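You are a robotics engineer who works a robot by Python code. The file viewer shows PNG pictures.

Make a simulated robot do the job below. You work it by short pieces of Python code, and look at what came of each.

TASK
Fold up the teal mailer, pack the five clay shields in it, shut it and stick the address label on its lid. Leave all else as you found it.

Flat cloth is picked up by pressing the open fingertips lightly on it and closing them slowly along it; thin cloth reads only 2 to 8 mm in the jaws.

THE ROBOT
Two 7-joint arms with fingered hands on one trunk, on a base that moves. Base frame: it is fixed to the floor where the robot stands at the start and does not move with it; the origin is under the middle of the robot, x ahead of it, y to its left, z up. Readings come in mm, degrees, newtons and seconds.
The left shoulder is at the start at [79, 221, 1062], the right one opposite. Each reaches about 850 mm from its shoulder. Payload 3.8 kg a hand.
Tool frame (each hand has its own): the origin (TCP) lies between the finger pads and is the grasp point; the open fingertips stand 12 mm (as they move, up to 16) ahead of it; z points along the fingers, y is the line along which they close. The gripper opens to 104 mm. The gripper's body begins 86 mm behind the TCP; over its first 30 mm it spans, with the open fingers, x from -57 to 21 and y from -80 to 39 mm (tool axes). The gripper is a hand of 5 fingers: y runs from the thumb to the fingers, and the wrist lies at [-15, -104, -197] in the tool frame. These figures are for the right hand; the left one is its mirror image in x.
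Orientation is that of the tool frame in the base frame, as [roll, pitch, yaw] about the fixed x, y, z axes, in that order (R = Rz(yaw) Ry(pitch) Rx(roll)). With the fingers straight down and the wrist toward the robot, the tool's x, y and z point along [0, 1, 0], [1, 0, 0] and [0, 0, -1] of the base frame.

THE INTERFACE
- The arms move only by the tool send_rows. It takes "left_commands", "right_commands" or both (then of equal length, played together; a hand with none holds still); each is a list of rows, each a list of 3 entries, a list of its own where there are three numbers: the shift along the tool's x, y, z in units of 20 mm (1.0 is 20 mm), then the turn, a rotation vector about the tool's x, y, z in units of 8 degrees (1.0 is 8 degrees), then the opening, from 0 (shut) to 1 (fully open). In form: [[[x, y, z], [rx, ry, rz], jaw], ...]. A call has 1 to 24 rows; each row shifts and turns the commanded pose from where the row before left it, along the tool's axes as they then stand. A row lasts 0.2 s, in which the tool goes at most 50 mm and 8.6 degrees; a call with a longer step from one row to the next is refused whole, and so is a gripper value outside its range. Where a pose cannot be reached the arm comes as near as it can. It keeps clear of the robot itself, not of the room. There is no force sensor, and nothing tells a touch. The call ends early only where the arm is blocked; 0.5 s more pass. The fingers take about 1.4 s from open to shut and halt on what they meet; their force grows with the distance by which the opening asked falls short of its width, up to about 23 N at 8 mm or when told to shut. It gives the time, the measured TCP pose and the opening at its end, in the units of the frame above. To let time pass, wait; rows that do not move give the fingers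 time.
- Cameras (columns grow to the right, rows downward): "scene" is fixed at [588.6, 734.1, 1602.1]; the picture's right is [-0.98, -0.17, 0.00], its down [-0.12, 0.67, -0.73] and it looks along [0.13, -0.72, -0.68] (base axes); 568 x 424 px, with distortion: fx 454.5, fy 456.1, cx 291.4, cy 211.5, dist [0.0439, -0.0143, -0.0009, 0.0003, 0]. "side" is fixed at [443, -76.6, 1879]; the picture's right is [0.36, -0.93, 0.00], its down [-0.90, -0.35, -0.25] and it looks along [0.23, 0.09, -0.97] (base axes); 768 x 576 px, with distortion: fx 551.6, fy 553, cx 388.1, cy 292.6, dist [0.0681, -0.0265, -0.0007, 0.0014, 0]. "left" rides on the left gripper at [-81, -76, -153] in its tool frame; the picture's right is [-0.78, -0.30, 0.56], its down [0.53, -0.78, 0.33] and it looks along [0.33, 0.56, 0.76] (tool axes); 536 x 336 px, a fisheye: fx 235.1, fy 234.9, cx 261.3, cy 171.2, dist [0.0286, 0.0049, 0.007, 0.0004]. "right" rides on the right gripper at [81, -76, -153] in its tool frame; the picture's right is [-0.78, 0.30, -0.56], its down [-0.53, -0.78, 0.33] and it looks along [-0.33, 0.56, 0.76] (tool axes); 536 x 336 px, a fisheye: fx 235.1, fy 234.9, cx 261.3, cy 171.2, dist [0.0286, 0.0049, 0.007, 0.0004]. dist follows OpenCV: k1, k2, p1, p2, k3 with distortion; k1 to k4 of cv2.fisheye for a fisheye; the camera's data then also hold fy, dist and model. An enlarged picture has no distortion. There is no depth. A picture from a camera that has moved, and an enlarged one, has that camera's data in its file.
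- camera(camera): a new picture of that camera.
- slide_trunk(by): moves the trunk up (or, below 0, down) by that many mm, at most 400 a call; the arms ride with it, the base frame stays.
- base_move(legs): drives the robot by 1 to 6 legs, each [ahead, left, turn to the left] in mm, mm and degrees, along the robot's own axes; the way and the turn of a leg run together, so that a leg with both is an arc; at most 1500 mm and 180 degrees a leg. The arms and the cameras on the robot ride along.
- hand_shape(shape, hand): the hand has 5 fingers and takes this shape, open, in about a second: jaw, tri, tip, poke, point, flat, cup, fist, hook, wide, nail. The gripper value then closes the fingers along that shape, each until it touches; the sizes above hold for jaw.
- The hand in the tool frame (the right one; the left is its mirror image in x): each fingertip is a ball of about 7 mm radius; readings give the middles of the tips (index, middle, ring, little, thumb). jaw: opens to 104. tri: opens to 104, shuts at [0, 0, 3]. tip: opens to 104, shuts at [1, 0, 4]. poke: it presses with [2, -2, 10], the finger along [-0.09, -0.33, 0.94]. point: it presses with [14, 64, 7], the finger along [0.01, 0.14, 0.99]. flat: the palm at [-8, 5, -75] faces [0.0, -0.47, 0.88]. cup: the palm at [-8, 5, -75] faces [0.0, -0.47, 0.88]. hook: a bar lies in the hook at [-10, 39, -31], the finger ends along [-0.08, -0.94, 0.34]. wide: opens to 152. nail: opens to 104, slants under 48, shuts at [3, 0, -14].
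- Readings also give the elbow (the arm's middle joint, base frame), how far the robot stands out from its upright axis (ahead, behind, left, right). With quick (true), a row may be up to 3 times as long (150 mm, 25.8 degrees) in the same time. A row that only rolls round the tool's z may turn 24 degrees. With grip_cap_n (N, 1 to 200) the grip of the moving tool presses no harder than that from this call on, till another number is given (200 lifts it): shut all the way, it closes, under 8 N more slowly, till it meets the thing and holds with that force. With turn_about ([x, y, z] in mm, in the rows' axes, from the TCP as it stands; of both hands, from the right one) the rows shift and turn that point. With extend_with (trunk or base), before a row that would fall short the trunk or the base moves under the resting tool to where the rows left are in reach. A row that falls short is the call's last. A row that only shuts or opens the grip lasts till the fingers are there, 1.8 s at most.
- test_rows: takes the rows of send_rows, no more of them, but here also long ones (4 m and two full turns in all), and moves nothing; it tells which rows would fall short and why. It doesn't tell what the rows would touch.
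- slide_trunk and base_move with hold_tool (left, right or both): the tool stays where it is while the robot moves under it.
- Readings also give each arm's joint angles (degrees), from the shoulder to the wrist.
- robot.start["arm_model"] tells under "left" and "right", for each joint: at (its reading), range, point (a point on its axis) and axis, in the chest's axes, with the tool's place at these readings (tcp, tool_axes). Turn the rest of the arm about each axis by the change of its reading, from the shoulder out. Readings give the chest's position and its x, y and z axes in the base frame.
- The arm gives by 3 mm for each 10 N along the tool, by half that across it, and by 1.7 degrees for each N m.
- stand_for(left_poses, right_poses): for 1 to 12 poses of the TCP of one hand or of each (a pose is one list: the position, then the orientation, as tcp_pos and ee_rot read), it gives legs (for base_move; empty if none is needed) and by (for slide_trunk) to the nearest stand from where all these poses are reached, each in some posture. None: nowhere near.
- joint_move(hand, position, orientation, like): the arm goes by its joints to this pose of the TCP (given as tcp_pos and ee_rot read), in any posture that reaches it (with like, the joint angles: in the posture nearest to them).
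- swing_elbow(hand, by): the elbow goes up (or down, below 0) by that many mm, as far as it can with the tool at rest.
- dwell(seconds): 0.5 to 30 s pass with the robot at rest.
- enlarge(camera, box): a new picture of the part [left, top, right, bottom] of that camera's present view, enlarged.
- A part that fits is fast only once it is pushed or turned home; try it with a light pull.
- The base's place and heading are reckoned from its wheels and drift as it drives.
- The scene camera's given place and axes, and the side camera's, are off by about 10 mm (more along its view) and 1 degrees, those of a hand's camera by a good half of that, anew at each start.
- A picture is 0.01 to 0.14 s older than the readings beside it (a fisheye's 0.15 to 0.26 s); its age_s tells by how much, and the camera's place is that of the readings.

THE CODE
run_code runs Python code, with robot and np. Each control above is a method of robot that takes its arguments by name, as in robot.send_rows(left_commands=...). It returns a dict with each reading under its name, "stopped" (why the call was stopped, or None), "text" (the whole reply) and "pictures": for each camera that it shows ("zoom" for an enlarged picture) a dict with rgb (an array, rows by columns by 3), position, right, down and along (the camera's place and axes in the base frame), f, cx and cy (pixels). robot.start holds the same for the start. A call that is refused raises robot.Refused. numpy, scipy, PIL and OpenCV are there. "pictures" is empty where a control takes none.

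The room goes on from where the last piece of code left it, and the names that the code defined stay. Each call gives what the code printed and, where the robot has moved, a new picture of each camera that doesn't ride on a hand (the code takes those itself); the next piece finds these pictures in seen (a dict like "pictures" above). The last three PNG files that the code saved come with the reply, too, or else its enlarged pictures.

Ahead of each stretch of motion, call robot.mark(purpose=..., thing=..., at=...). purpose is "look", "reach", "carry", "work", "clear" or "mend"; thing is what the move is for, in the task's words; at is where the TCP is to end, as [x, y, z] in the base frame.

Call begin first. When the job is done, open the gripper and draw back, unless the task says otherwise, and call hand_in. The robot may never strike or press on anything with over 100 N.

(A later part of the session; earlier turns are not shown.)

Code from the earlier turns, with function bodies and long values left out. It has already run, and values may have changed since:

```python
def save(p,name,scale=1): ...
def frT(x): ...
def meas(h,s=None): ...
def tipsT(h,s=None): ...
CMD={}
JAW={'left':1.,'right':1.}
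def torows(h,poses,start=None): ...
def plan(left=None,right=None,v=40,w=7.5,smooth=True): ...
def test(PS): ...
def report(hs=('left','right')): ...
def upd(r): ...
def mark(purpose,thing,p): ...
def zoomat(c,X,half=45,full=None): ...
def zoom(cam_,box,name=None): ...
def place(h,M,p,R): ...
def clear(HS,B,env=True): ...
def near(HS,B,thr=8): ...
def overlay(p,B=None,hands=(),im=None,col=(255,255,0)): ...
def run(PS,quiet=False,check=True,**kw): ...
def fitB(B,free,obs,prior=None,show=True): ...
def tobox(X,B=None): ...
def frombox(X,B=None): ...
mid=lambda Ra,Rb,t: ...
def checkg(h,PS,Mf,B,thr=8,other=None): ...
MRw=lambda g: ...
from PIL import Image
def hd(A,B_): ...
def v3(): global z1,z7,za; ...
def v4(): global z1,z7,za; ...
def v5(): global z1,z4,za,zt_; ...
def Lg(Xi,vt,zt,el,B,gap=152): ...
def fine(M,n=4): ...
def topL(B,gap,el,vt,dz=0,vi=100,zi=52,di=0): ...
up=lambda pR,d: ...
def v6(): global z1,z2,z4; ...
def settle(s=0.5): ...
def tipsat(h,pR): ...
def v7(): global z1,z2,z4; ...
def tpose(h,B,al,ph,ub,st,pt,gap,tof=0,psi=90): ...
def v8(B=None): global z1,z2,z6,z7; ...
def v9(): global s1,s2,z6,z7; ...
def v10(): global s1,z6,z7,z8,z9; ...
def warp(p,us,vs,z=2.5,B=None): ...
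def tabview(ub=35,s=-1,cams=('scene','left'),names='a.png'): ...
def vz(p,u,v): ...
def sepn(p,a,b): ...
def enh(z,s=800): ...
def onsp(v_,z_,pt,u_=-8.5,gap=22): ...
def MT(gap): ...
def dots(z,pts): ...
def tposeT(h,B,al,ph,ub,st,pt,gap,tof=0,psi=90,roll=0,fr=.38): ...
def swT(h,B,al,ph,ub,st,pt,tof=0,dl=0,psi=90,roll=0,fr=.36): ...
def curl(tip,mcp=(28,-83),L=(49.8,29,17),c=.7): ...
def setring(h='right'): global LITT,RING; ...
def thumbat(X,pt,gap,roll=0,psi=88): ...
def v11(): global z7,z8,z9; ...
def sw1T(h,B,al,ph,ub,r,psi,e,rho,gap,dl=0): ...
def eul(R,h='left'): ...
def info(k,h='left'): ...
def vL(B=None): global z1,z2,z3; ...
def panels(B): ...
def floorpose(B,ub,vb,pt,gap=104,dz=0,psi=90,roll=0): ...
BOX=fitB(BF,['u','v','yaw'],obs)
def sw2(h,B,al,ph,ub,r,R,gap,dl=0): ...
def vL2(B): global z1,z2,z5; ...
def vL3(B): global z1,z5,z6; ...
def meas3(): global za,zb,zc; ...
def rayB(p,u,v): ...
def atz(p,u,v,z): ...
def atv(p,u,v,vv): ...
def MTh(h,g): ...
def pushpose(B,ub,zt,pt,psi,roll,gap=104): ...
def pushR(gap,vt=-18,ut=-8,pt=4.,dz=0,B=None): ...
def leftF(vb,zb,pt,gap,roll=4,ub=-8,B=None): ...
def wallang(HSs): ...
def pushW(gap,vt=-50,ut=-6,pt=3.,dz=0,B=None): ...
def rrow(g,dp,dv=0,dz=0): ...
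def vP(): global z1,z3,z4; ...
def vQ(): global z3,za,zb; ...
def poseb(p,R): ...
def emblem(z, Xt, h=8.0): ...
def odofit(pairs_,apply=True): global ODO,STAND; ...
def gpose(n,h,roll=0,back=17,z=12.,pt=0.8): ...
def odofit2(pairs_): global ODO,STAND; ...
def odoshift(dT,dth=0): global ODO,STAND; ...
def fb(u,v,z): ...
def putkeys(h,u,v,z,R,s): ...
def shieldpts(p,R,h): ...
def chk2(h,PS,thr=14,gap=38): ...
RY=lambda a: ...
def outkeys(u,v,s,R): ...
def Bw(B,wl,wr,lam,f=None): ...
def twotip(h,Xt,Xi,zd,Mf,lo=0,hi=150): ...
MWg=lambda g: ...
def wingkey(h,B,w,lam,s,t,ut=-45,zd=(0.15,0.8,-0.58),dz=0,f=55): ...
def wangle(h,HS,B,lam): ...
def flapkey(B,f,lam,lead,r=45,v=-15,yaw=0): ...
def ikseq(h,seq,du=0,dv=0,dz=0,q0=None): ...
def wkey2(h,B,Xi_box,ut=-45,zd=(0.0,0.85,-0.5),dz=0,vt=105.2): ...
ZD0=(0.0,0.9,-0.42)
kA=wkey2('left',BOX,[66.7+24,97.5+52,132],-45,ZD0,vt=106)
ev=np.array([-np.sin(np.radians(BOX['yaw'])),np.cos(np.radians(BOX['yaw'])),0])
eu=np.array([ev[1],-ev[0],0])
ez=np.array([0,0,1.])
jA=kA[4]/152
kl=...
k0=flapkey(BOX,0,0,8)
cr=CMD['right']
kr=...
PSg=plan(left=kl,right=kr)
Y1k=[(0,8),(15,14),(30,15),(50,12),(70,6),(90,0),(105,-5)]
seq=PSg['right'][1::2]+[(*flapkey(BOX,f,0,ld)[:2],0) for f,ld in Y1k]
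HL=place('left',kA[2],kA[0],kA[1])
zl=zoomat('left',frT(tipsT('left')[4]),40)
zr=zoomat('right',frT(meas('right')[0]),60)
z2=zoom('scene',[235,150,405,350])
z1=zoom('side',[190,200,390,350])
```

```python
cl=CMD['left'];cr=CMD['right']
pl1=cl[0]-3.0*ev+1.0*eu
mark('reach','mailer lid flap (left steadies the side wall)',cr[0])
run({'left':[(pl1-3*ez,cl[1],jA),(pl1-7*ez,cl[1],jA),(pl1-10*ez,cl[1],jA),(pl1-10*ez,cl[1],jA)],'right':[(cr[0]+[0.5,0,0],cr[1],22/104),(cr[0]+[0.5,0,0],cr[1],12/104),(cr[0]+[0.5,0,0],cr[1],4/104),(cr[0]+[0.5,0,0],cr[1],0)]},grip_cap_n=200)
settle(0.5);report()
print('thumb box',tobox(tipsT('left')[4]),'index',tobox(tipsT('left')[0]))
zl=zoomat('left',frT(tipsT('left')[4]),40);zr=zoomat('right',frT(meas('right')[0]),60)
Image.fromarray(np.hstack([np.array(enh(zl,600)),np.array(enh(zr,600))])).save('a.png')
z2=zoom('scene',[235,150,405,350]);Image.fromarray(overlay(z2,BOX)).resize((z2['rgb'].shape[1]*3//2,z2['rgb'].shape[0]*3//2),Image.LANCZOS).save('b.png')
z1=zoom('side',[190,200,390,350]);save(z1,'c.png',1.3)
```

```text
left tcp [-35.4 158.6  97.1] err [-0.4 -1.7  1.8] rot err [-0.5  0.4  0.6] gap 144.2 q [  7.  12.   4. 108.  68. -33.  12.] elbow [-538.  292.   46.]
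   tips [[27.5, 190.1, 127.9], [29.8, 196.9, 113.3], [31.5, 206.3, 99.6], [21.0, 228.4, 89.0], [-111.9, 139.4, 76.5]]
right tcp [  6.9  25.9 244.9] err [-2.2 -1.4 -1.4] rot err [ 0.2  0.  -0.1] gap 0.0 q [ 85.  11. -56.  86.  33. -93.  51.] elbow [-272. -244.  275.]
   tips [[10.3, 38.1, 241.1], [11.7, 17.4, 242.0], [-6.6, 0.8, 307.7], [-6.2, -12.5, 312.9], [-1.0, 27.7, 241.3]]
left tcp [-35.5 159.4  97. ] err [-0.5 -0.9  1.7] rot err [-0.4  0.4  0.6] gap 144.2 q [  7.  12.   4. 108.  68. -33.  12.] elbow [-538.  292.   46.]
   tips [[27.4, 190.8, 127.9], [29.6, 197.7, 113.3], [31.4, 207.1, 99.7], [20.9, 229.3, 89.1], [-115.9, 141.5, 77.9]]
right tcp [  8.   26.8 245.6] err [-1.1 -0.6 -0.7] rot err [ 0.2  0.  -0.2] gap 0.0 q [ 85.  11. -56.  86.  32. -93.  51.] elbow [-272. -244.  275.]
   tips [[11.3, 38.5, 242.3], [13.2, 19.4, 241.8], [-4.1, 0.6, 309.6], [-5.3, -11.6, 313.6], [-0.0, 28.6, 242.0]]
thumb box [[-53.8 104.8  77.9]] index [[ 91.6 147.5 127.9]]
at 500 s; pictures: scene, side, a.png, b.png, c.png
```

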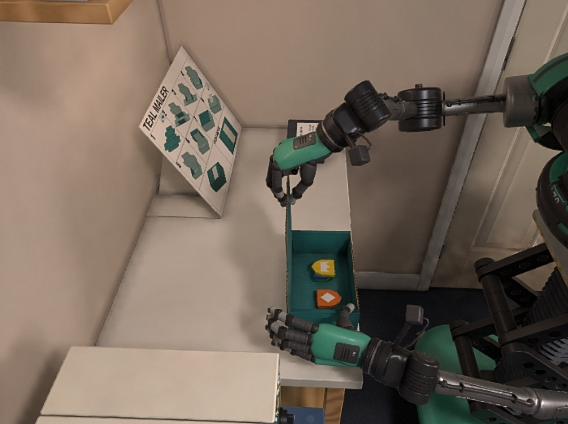

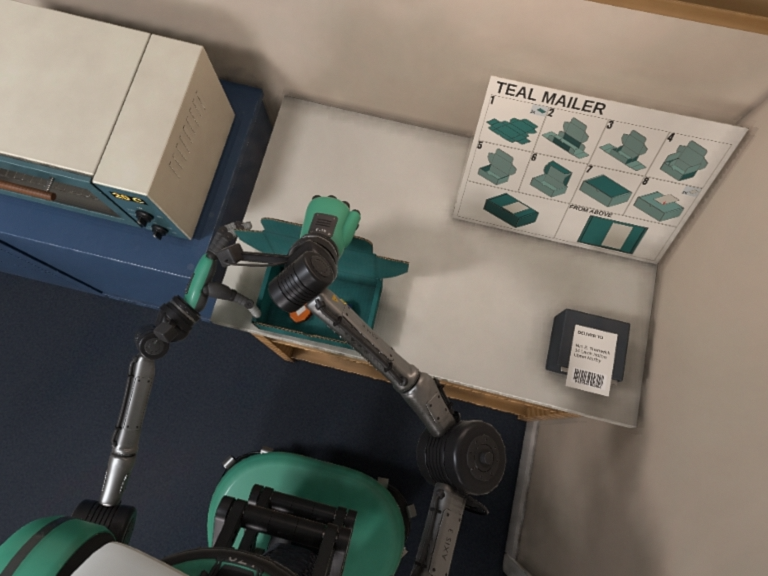

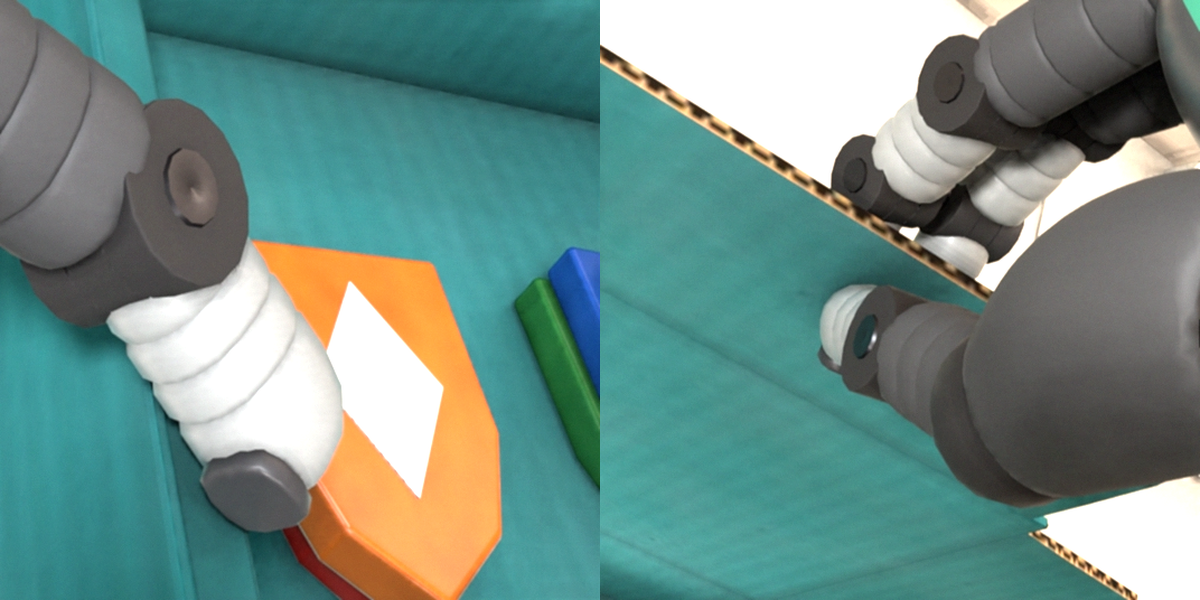

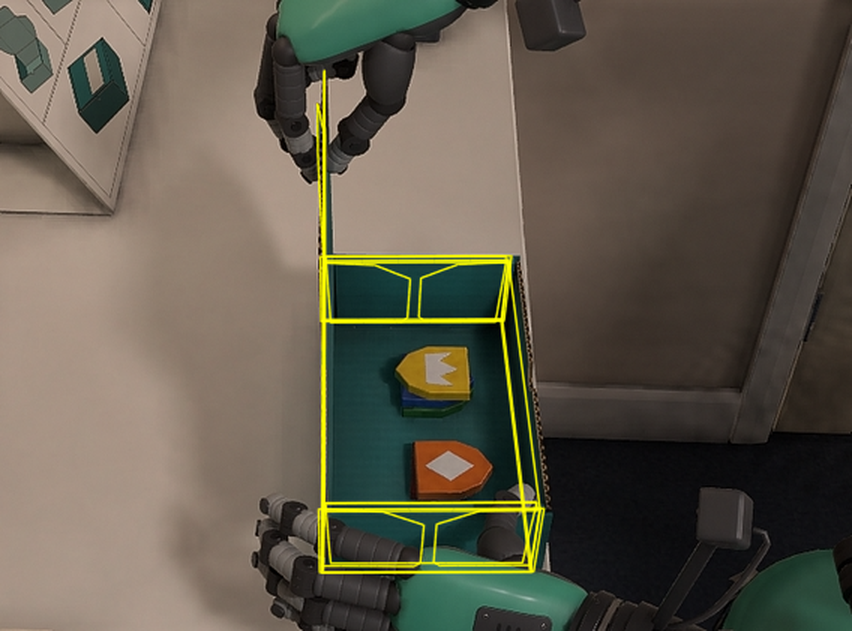

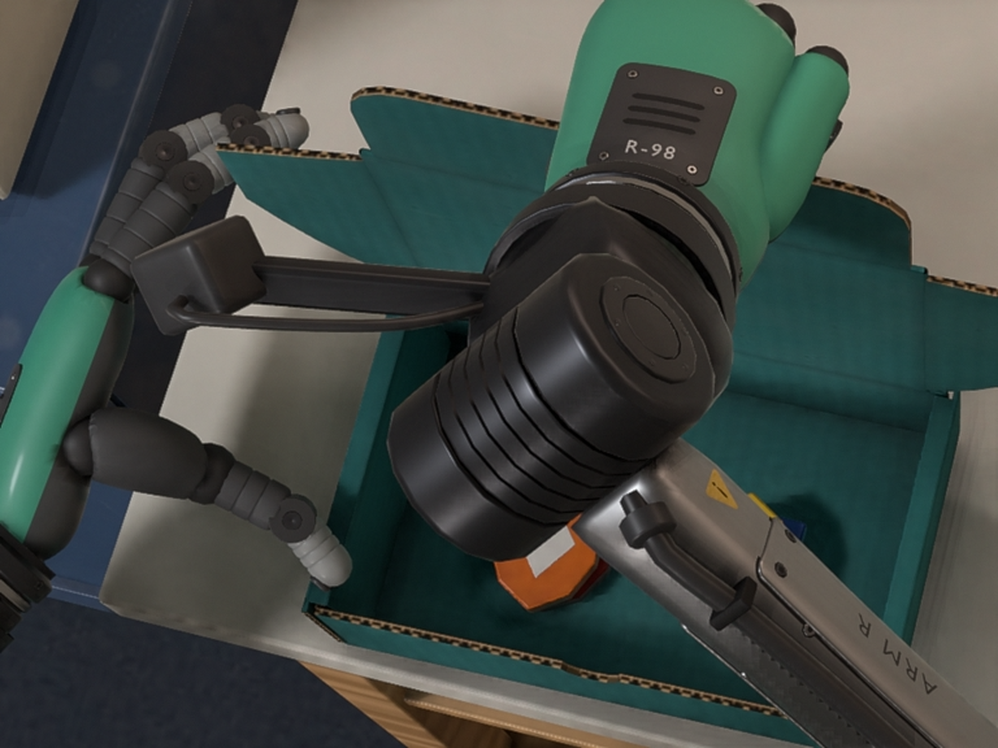

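```python
z1=zoom('side',[225,200,425,350]);z2=zoom('scene',[255,150,405,345])
Bn=dict(BOX,u=BOX['u']-5.5,lid=-2.5)
Image.fromarray(overlay(z1,Bn)).resize((1536,1152),Image.LANCZOS).save('a.png')
Image.fromarray(overlay(z2,Bn)).resize((z2['rgb'].shape[1]*2,z2['rgb'].shape[0]*2),Image.LANCZOS).save('b.png');print(z2['rgb'].shape)
zl=zoomat('left',frT(fb(0,30,70)),110);Image.fromarray(overlay(zl,Bn)).resize((1072,1072),Image.LANCZOS).save('c.png')
```

```text
(421, 568, 3)
at 503 s; pictures: a.png, b.png, c.png
```

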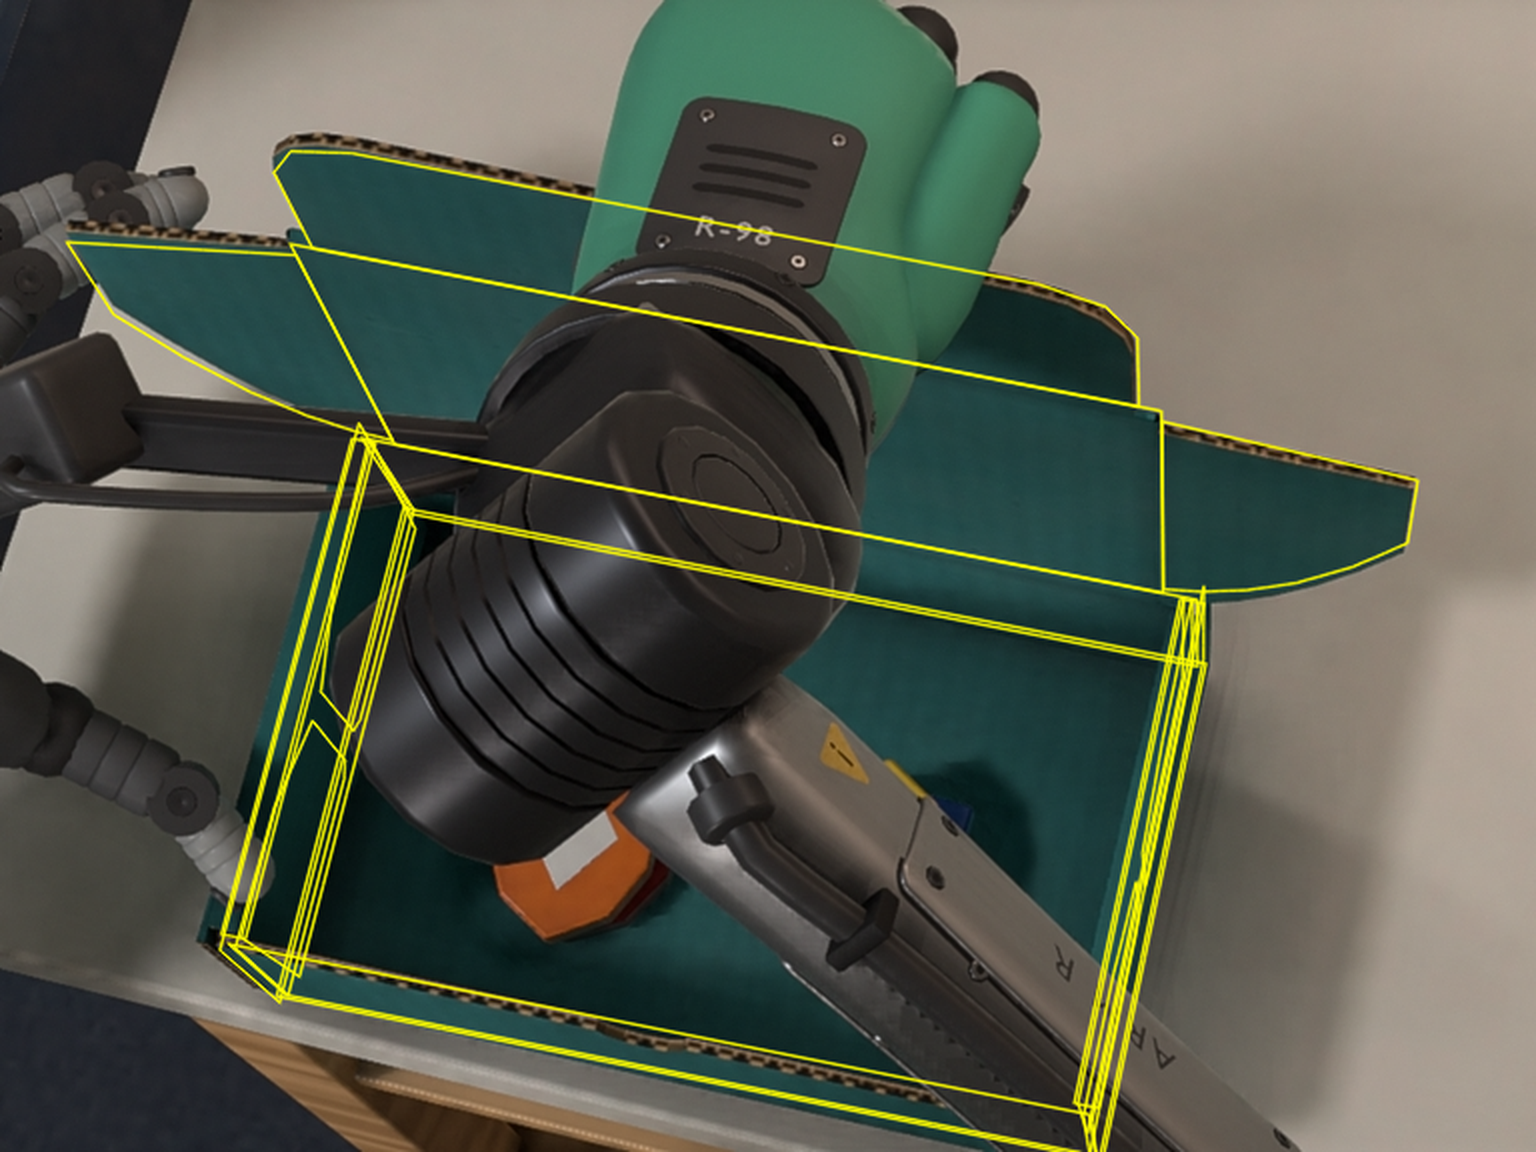

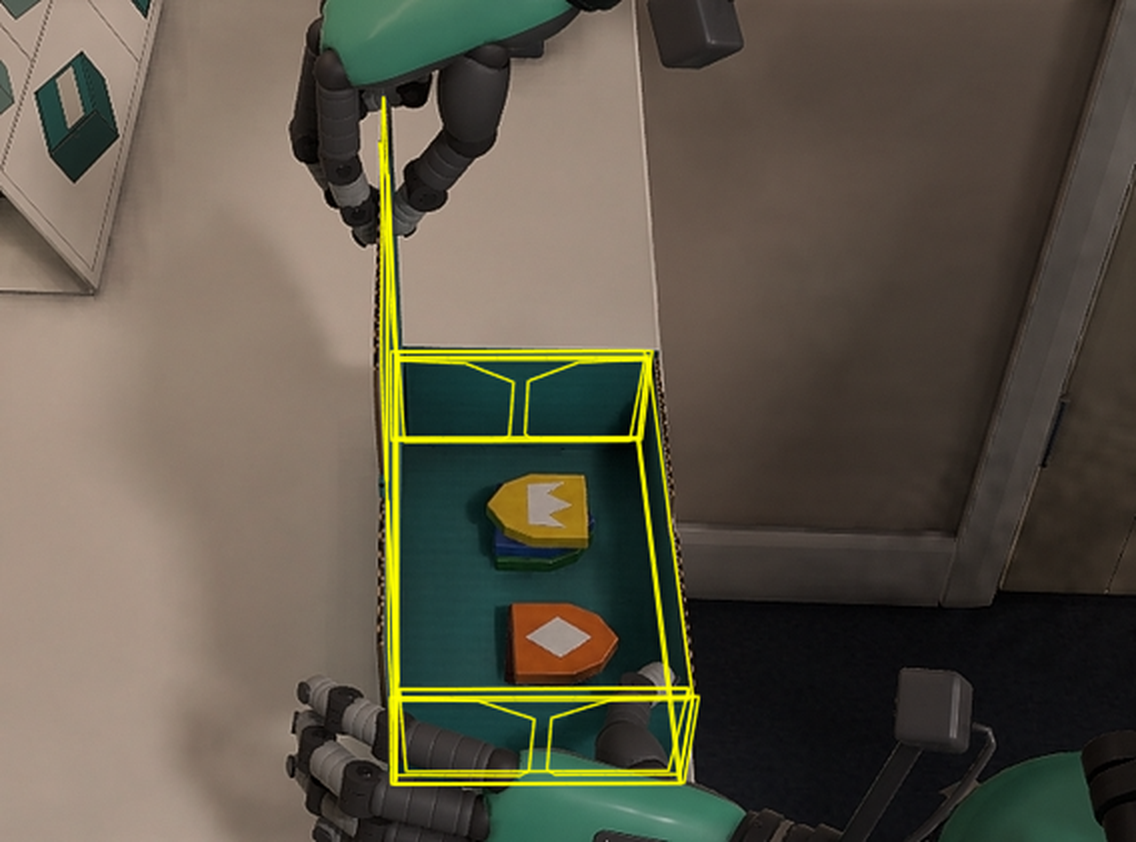

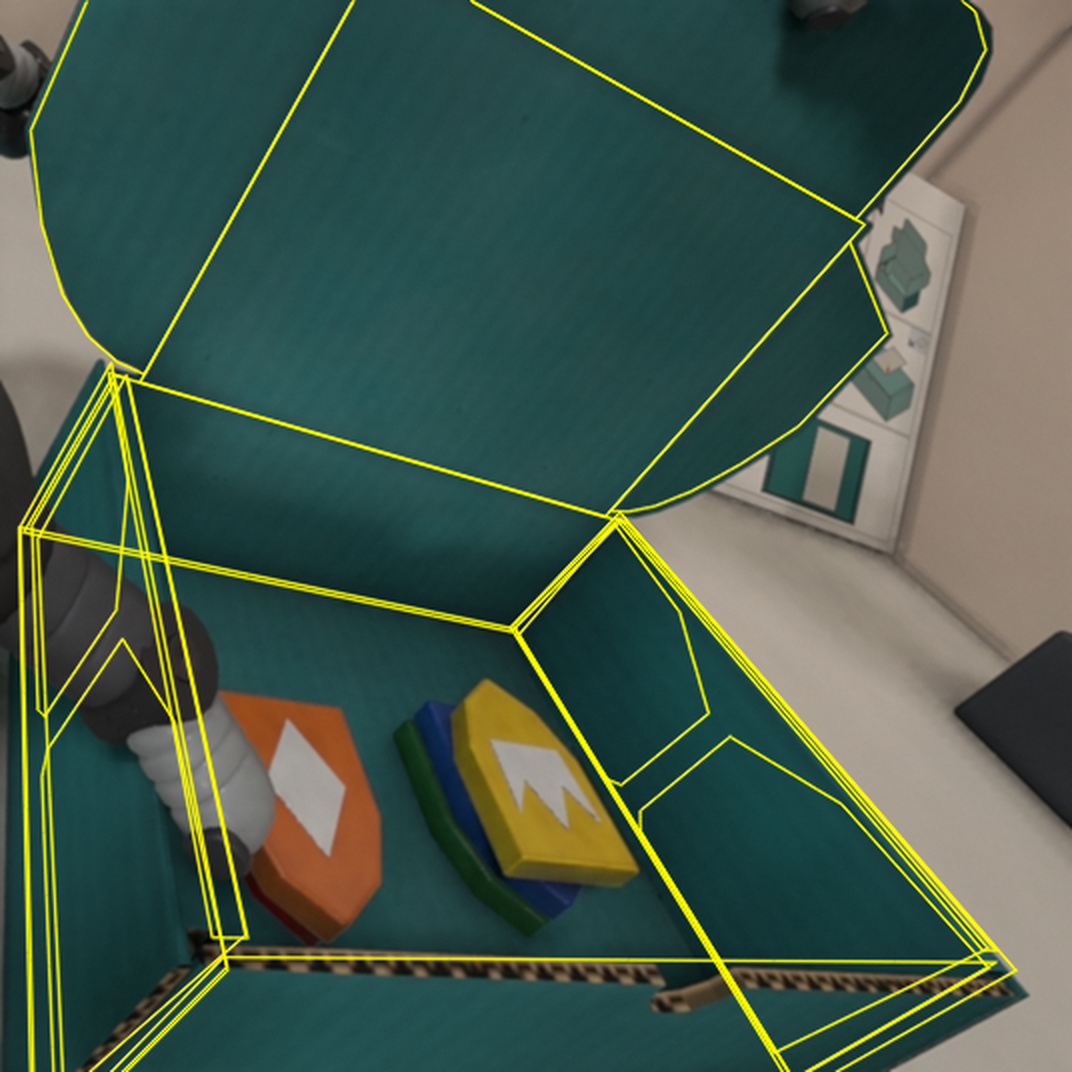

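```python
obs=[(z1,'front',-133.2,106,215/2,938/2),(z1,'wingL',236.5,155,68/2,228/2),(z1,'wingR',236.5,-155,1418/2,481/2),(z1,'lid',263.5,97.5,288/2,234/2),(z1,'lid',263.5,-97.5,1160/2,409/2),(z1,'spR',64,-179.5,1190/2,604/2),
(zl,'front',-133.2,106,193/2,947/2),(zl,'front',-133.2,-106,1012/2,991/2),(zl,'lid',133.5,97.5,139/2,378/2)]
Bf=fitB(Bn,['u','v','yaw','lid','wingL','wingR'],obs)
report();print('thumb box',tobox(tipsT('left')[4],Bf))
settle(0.5);report();print('thumb box',tobox(tipsT('left')[4],Bf))
```

```text
{'u': -64.2, 'v': 41.1, 'yaw': 1.1, 'lid': -3.0, 'wingL': 1.5, 'wingR': -8.4} res [-0.3 -0.2  0.4  0.1 -0.6 -0.   1.3 -1.1 -0.2  2.1 -0.7  2.8  1.2  0.6 -0.5 -0.5 -0.3 -0.3]
left tcp [-35.5 159.4  97. ] err [-0.5 -0.9  1.7] rot err [-0.4  0.4  0.6] gap 144.2 q [  7.  12.   4. 108.  68. -33.  12.] elbow [-538.  292.   46.]
   tips [[27.4, 190.8, 127.9], [29.6, 197.7, 113.3], [31.4, 207.1, 99.7], [20.9, 229.3, 89.1], [-115.9, 141.5, 77.9]]
right tcp [  8.   26.8 245.6] err [-1.1 -0.6 -0.7] rot err [ 0.2  0.  -0.2] gap 0.0 q [ 85.  11. -56.  86.  32. -93.  51.] elbow [-272. -244.  275.]
   tips [[11.3, 38.5, 242.3], [13.2, 19.4, 241.8], [-4.1, 0.6, 309.6], [-5.3, -11.6, 313.6], [-0.0, 28.6, 242.0]]
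thumb box [[-49.8 101.4  77.9]]
left tcp [-35.7 159.1  97.8] err [-0.7 -1.3  2.5] rot err [-0.5  0.5  0.7] gap 144.2 q [  7.  12.   4. 109.  68. -33.  13.] elbow [-535.  290.   45.]
   tips [[27.2, 190.7, 128.4], [29.4, 197.5, 113.9], [31.1, 206.8, 100.2], [20.5, 229.0, 89.5], [-117.7, 143.7, 76.6]]
right tcp [  8.8  27.  244.7] err [-0.3 -0.4 -1.6] rot err [ 0.2  0.1 -0.1] gap 0.0 q [ 85.  11. -56.  86.  33. -93.  51.] elbow [-272. -244.  275.]
   tips [[12.5, 36.4, 241.5], [13.5, 18.7, 241.7], [-3.1, 0.8, 308.7], [-4.2, -11.4, 312.7], [0.9, 27.3, 241.8]]
thumb box [[-51.5 103.6  76.6]]
at 505 s; pictures: scene, side
```

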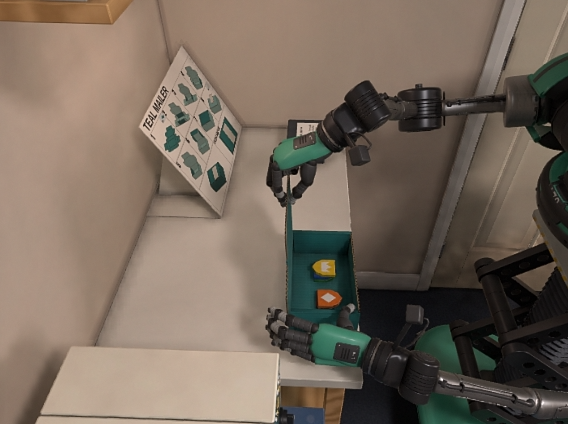

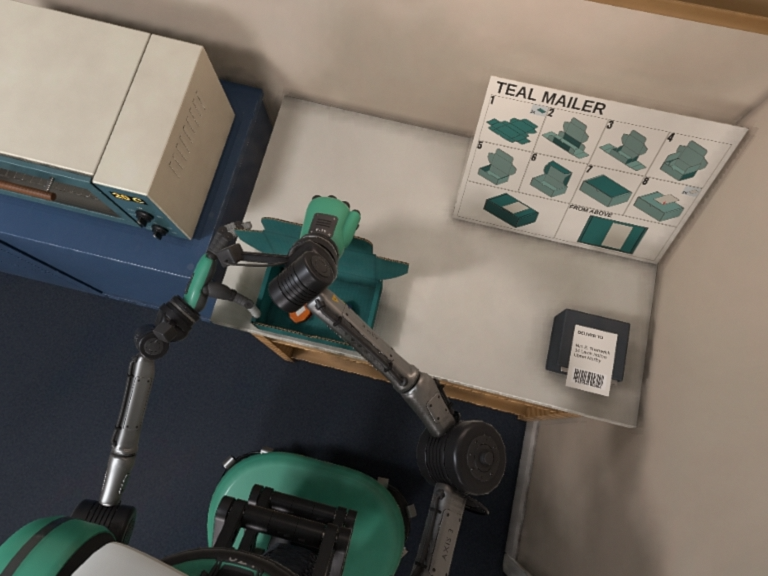

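```python
BOX=dict(Bf,u=Bf['u']-1)
vP=tobox(CMD['right'][0],BOX)[0][1] if np.ndim(tobox(CMD['right'][0],BOX))>1 else tobox(CMD['right'][0],BOX)[1];print(vP)
def fk(f,lam,ld,r=44.5): return flapkey(BOX,f,lam,ld,r=r,v=vP)
print(fk(0,-2.5,10)[0],CMD['right'][0])
kr=[(*fk(f,lam,ld)[:2],0,12) for f,lam,ld in[(8,-2,13),(20,-1,15),(35,1,14),(50,2,11)]]
PSh=plan(right=kr,w=6);print(np.round([p[0] for p in PSh['right']]).tolist())
mark('work','mailer lid flap',PSh['right'][-1][0])
run(PSh,quiet=True);report()
z2=zoom('scene',[235,150,405,350]);Image.fromarray(overlay(z2,fk(50,2,11)[3])).resize((z2['rgb'].shape[1]*3//2,z2['rgb'].shape[0]*3//2),Image.LANCZOS).save('b.png')
z1=zoom('side',[225,200,425,350]);Image.fromarray(overlay(z1,fk(50,2,11)[3])).resize((1152,864),Image.LANCZOS).save('c.png')
```

```text
-15.156930603671398
[  8.   27.3 245.6] [  9.1  27.3 246.3]
[[6.0, 27.0, 246.0], [2.0, 27.0, 246.0], [-3.0, 27.0, 245.0], [-8.0, 27.0, 244.0], [-13.0, 27.0, 243.0], [-18.0, 27.0, 241.0], [-24.0, 27.0, 239.0], [-30.0, 27.0, 236.0], [-35.0, 26.0, 233.0], [-40.0, 26.0, 229.0], [-42.0, 26.0, 227.0]]
left tcp [-36.6 160.5  98.2] err [-1.5  0.1  2.9] rot err [-0.5  0.4  0.6] gap 144.2 q [  7.  12.   4. 109.  68. -33.  13.] elbow [-537.  292.   46.]
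   tips [[26.4, 191.9, 129.0], [28.6, 198.7, 114.5], [30.4, 208.1, 100.8], [19.9, 230.3, 90.2], [-117.9, 143.6, 77.2]]
right tcp [-45.2  28.5 230.7] err [-3.3  2.1  4. ] rot err [0.2 0.  0.3] gap 0.0 q [ 70.  27. -82. 117. -35. -84.  85.] elbow [-317. -318.  202.]
   tips [[-39.2, 35.7, 234.0], [-38.3, 19.1, 233.9], [-104.5, 1.5, 256.6], [-108.5, -10.7, 257.5], [-46.8, 29.0, 224.8]]
at 508 s; pictures: scene, side, b.png, c.png
```

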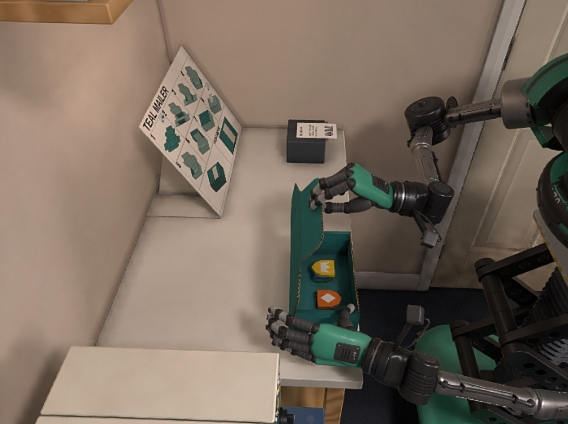

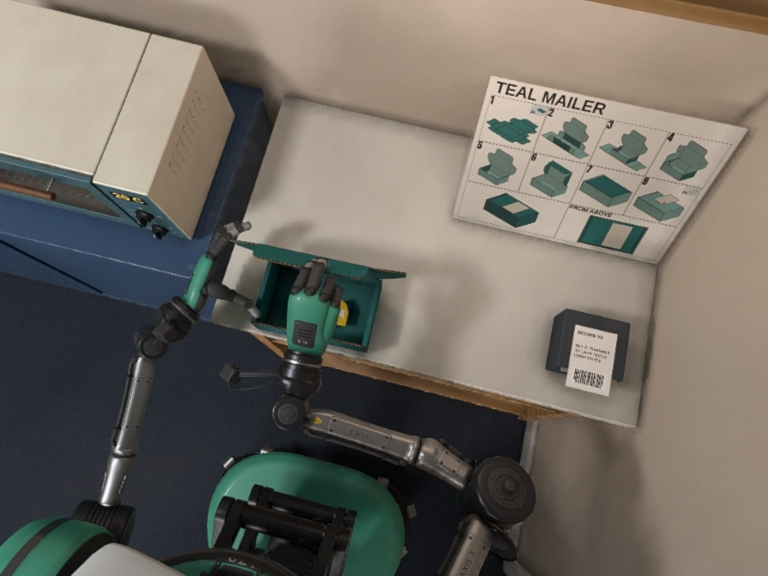

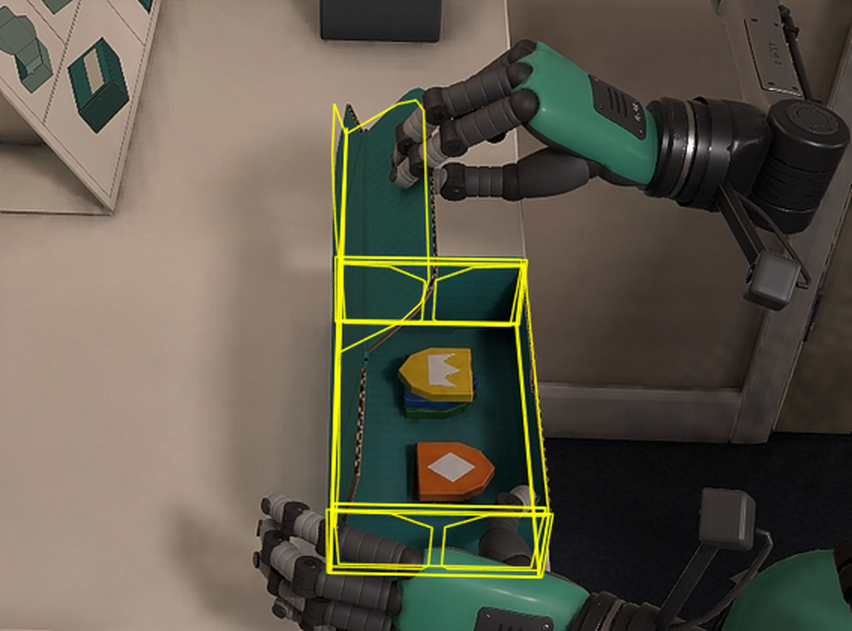

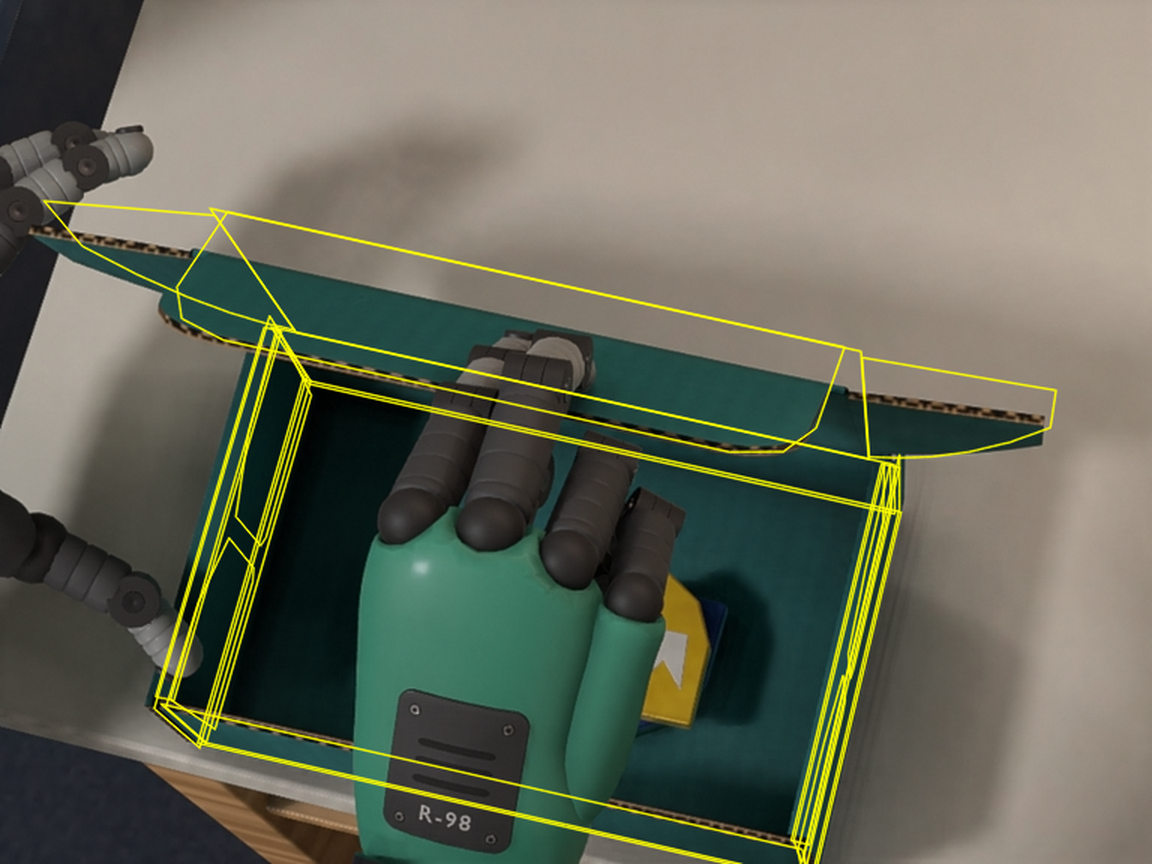

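```python
def fitY(B,obs): return fitB(B,['lid','tuck'],obs)
obs=[(z1,'lid',263.5,97.5,192/1.5,252/1.5,-1),(z1,'lid',263.5,-97.5,846/1.5,391/1.5,-1),(z2,'tuck',263.5,92.5,368/1.5,352/1.5),(z2,'tuck',324.5,72,437/1.5,272/1.5),(z1,'tuck',305,92.5,160/1.5,303/1.5)]
By=fitY(fk(50,2,11)[3],obs)
T_=panels(By)['tuck'][0]
for t_ in tipsT('right')[[0,1,4]]: print(np.round((t_-T_[:3,3])@T_[:3,:3]-[263.5,0,0],1))
```

```text
{'lid': 8.0, 'tuck': 29.4} res [ 1.6 -0.1  1.1  1.3 -1.2  0.6  0.2 -2.9  1.   0.5]
[42.  -5.8 -7.7]
[ 41.6 -22.5  -8.1]
[ 39.6 -12.4   4.1]
at 508 s; pictures: none, as the robot has not moved
```

```python
kr=[(*fk(f,lam,ld,r=38.5)[:2],0,12) for f,lam,ld in[(60,3,12),(75,3,8),(90,3,3),(104,2,-2)]]
PSi=plan(right=kr,w=6);print(np.round([p[0] for p in PSi['right']]).tolist())
checkg('right',PSi,lambda j:MTh('right',3),Bw(BOX,0,-8,0,0),thr=20,other=place('left',MRw(.95),*meas('left')))
mark('work','mailer lid flap',PSi['right'][-1][0])
run(PSi,quiet=True);report()
Bx=fk(104,2,0)[3]
z2=zoom('scene',[235,150,405,350]);Image.fromarray(overlay(z2,Bx)).resize((z2['rgb'].shape[1]*3//2,z2['rgb'].shape[0]*3//2),Image.LANCZOS).save('b.png')
z1=zoom('side',[225,200,425,350]);Image.fromarray(overlay(z1,Bx)).resize((1152,864),Image.LANCZOS).save('c.png')
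```

```text
[[-42.0, 26.0, 224.0], [-43.0, 26.0, 218.0], [-45.0, 26.0, 213.0], [-47.0, 26.0, 208.0], [-48.0, 26.0, 202.0], [-48.0, 26.0, 196.0], [-46.0, 26.0, 189.0], [-44.0, 26.0, 186.0]]
right 8 rows {'wrist/front': (11.8, 7), 'palm/front': (18.0, 7), 'other': (47.7, 7)}
left tcp [-36.1 159.9  98.4] err [-1.1 -0.4  3.1] rot err [-0.6  0.5  0.7] gap 144.2 q [  7.  12.   4. 109.  68. -33.  13.] elbow [-536.  292.   44.]
   tips [[26.8, 191.5, 129.1], [29.0, 198.3, 114.5], [30.7, 207.7, 100.8], [20.2, 229.8, 90.2], [-117.0, 144.5, 77.1]]
right tcp [-49.5  27.9 188.5] err [-5.4  1.6  2.2] rot err [-0.4 -0.6  0.4] gap 0.0 q [ 65.  18. -99.  83. -85. -95. 116.] elbow [-323. -274.  165.]
   tips [[-46.0, 32.1, 194.4], [-48.2, 18.7, 194.1], [-110.9, 0.8, 168.3], [-114.4, -11.5, 166.2], [-45.6, 27.1, 182.3]]
at 511 s; pictures: scene, side, b.png, c.png
```

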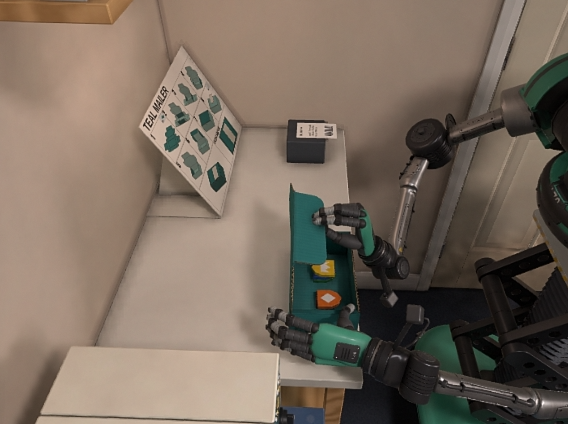

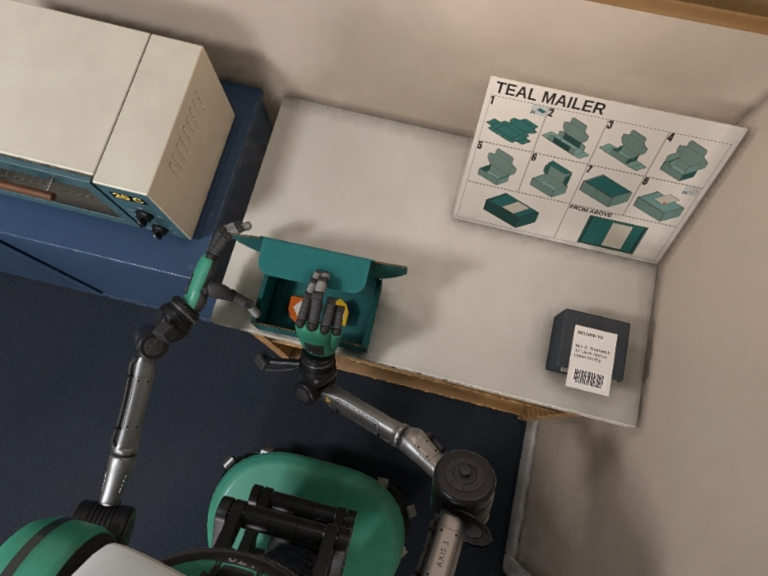

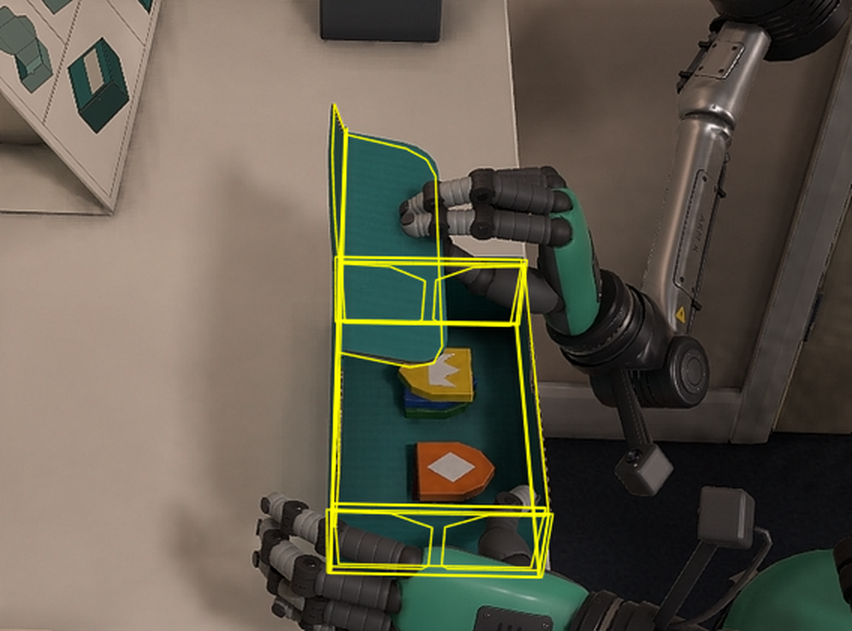

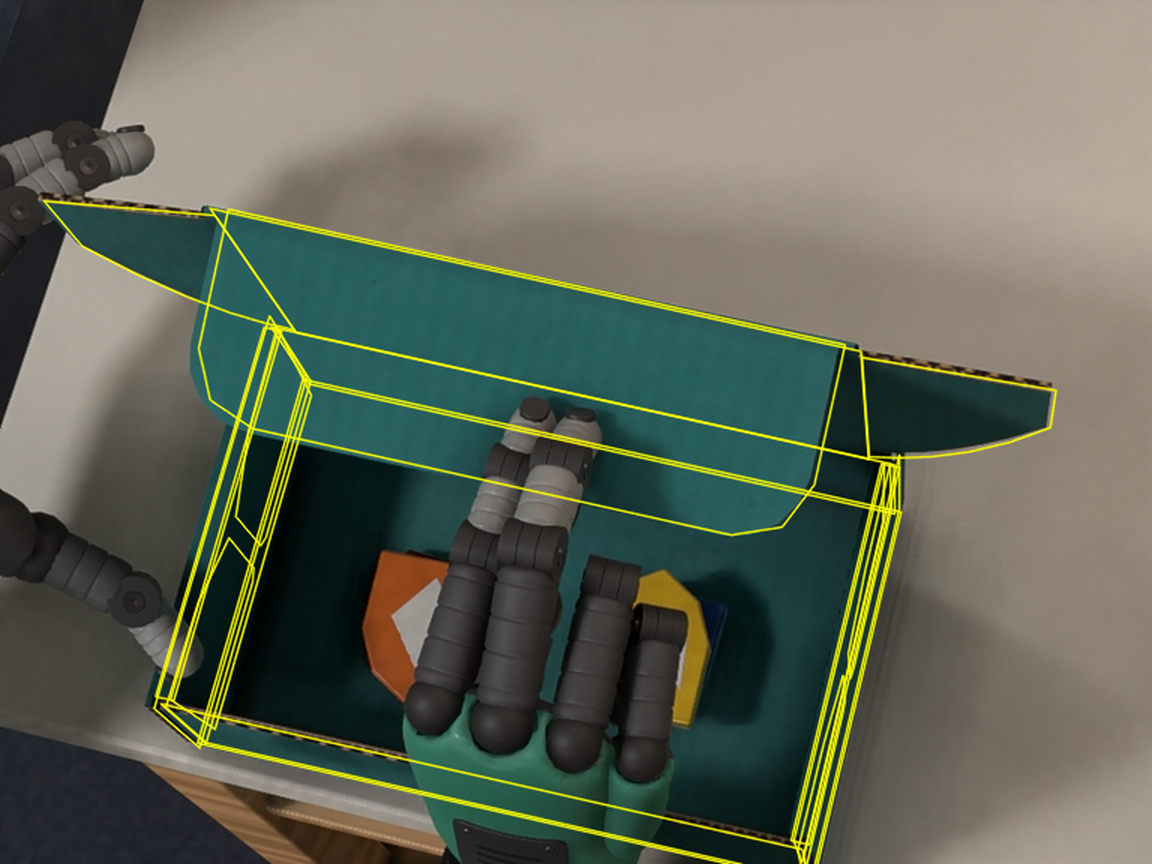

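```python
ev=np.array([-np.sin(np.radians(BOX['yaw'])),np.cos(np.radians(BOX['yaw'])),0]);eu=np.array([ev[1],-ev[0],0])
BOX=Bw(BOX,1.5,-8,0,55)
kAr=wkey2('right',BOX,[66.7+31,97.5+52,132],-41,ZD0,vt=106)
print(kAr[0],kAr[4],near(place('right',kAr[2],kAr[0],kAr[1]),BOX,10))
preR=kAr[0]+2*eu-38*ev+18*ez
cr=CMD['right']
a1=fk(92,1,3,r=41);a2=fk(76,0,12,r=50);a3=fk(74,0,14,r=82)
kr=[(a1[0],a1[1],18/104,10),(a2[0],a2[1],40/104,14),(a3[0],a3[1],46/104,22),(fb(-45,-70,195),mid(a3[1],kAr[1],.3),60/104,34),(fb(-20,-150,150),mid(a3[1],kAr[1],.72),85/104,34),(preR,kAr[1],100/104,30)]
PSj=plan(right=kr)
checkg('right',PSj,lambda j:MTh('right',j*104),BOX,thr=25,other=place('left',MRw(.95),*meas('left')));print(np.round([p[0] for p in PSj['right']]).tolist())
for i in range(7): print(i,near(place('right',MTh('right',PSj['right'][i][2]*104),*PSj['right'][i][:2]),BOX,12))
print(near(place('right',MRw(1),preR,kAr[1]),BOX,30));test(PSj)
```

```text
[-30.2 -80.2 100. ] 139.70260620117188 {'thumb/spR': 0.0, 'thumb/outR': 0.2, 'thumb/inR': 0.9, 'index/wingR': 4.0, 'thumb/efR': 5.1}
right 17 rows {'index/tuck': (-5.8, 2), 'middle/tuck': (-5.7, 2), 'index/wingR': (7.6, 15), 'middle/wingR': (15.3, 15), 'wrist/front': (22.7, 0), 'ring/tuck': (23.5, 2), 'other': (54.6, 0)}
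[[-45.0, 26.0, 190.0], [-47.0, 26.0, 198.0], [-50.0, 26.0, 208.0], [-66.0, 26.0, 217.0], [-85.0, 25.0, 220.0], [-96.0, 13.0, 215.0], [-104.0, -6.0, 206.0], [-109.0, -26.0, 197.0], [-108.0, -43.0, 189.0], [-105.0, -63.0, 180.0], [-99.0, -82.0, 171.0], [-92.0, -98.0, 161.0], [-84.0, -108.0, 152.0], [-73.0, -113.0, 142.0], [-57.0, -116.0, 132.0], [-37.0, -118.0, 122.0], [-27.0, -118.0, 118.0]]
0 {'middle/tuck': 7.9, 'index/tuck': 11.3}
1 {'middle/tuck': -2.1, 'index/tuck': 0.1}
2 {'index/tuck': -5.8, 'middle/tuck': -5.7}
3 {'middle/tuck': 9.1, 'index/tuck': 9.2}
4 {}
5 {}
6 {}
{}
right 17 rows: every row is in reach
right fingertips at the last pose, as now bent (base frame): [[693.0, -31.0, 921.0], [695.0, -37.0, 908.0], [672.0, -104.0, 914.0], [672.0, -112.0, 903.0], [682.0, -33.0, 913.0]]
at 513 s; pictures: scene, side
```

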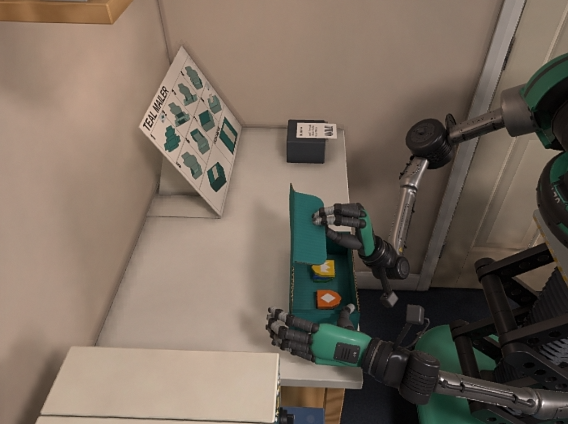

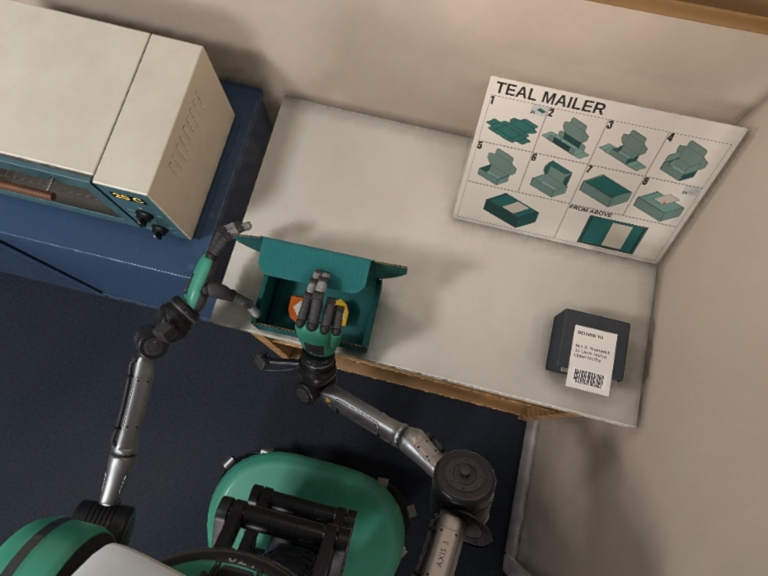

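```python
a1=fk(90,1,4,r=41);a2=fk(66,0,20,r=48);a3=fk(64,0,22,r=80)
preR=kAr[0]+0*eu-44*ev+18*ez
kr=[(a1[0],a1[1],18/104,9),(a2[0],a2[1],42/104,12),(a3[0],a3[1],48/104,22),(fb(-48,-70,200),mid(a3[1],kAr[1],.3),60/104,34),(fb(-18,-158,150),mid(a3[1],kAr[1],.72),85/104,34),(preR,kAr[1],100/104,30)]
PSj=plan(right=kr)
checkg('right',PSj,lambda j:MTh('right',j*104),BOX,thr=25,other=place('left',MRw(.95),*meas('left')))
for i in range(7): print(i,near(place('right',MTh('right',PSj['right'][i][2]*104),*PSj['right'][i][:2]),BOX,12))
mark('reach','mailer lid, right wing',kAr[0])
run(PSj,quiet=True)
r=upd(robot.hand_shape(shape='wide',hand='right'));JAW['right']=1.0;report()
z2=zoom('scene',[235,150,405,350]);Image.fromarray(overlay(z2,BOX)).resize((z2['rgb'].shape[1]*2,z2['rgb'].shape[0]*2),Image.LANCZOS).save('b.png')
z1=zoom('side',[225,200,425,350]);Image.fromarray(overlay(z1,BOX)).resize((1536,1152),Image.LANCZOS).save('c.png')
zr=zoomat('right',frT(fb(0,-60,90)),110);Image.fromarray(overlay(zr,BOX)).resize((1072,1072),Image.LANCZOS).save('a.png')
```

```text
right 17 rows {'middle/tuck': (-4.4, 1), 'index/tuck': (-2.1, 1), 'index/wingR': (13.6, 15), 'ring/tuck': (19.9, 2), 'middle/wingR': (21.1, 15), 'wrist/front': (24.7, 0), 'other': (55.9, 0)}
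0 {'middle/tuck': 7.4, 'index/tuck': 10.9}
1 {'middle/tuck': -4.4, 'index/tuck': -2.1}
2 {'index/tuck': -0.3, 'middle/tuck': -0.2}
3 {}
4 {}
5 {}
6 {}
left tcp [-36.3 160.   98.4] err [-1.3 -0.3  3.1] rot err [-0.6  0.9  0.6] gap 144.2 q [  7.  12.   4. 109.  68. -33.  13.] elbow [-536.  293.   45.]
   tips [[26.9, 191.5, 128.6], [29.0, 198.3, 114.0], [30.6, 207.7, 100.3], [20.0, 229.8, 89.7], [-117.8, 144.0, 77.2]]
right tcp [ -27.5 -124.5  118.5] err [ 1.8 -0.3  0.5] rot err [ 0.1 -0.1 -0.1] gap 149.7 q [ 31.  57. -42. 107. -53.  -4. 173.] elbow [-469. -443.  176.]
   tips [[41.2, -157.1, 153.8], [43.7, -162.5, 138.0], [41.1, -166.8, 120.8], [33.0, -187.0, 107.7], [-108.4, -113.3, 96.3]]
at 521 s; pictures: scene, side, b.png, c.png, a.png
```

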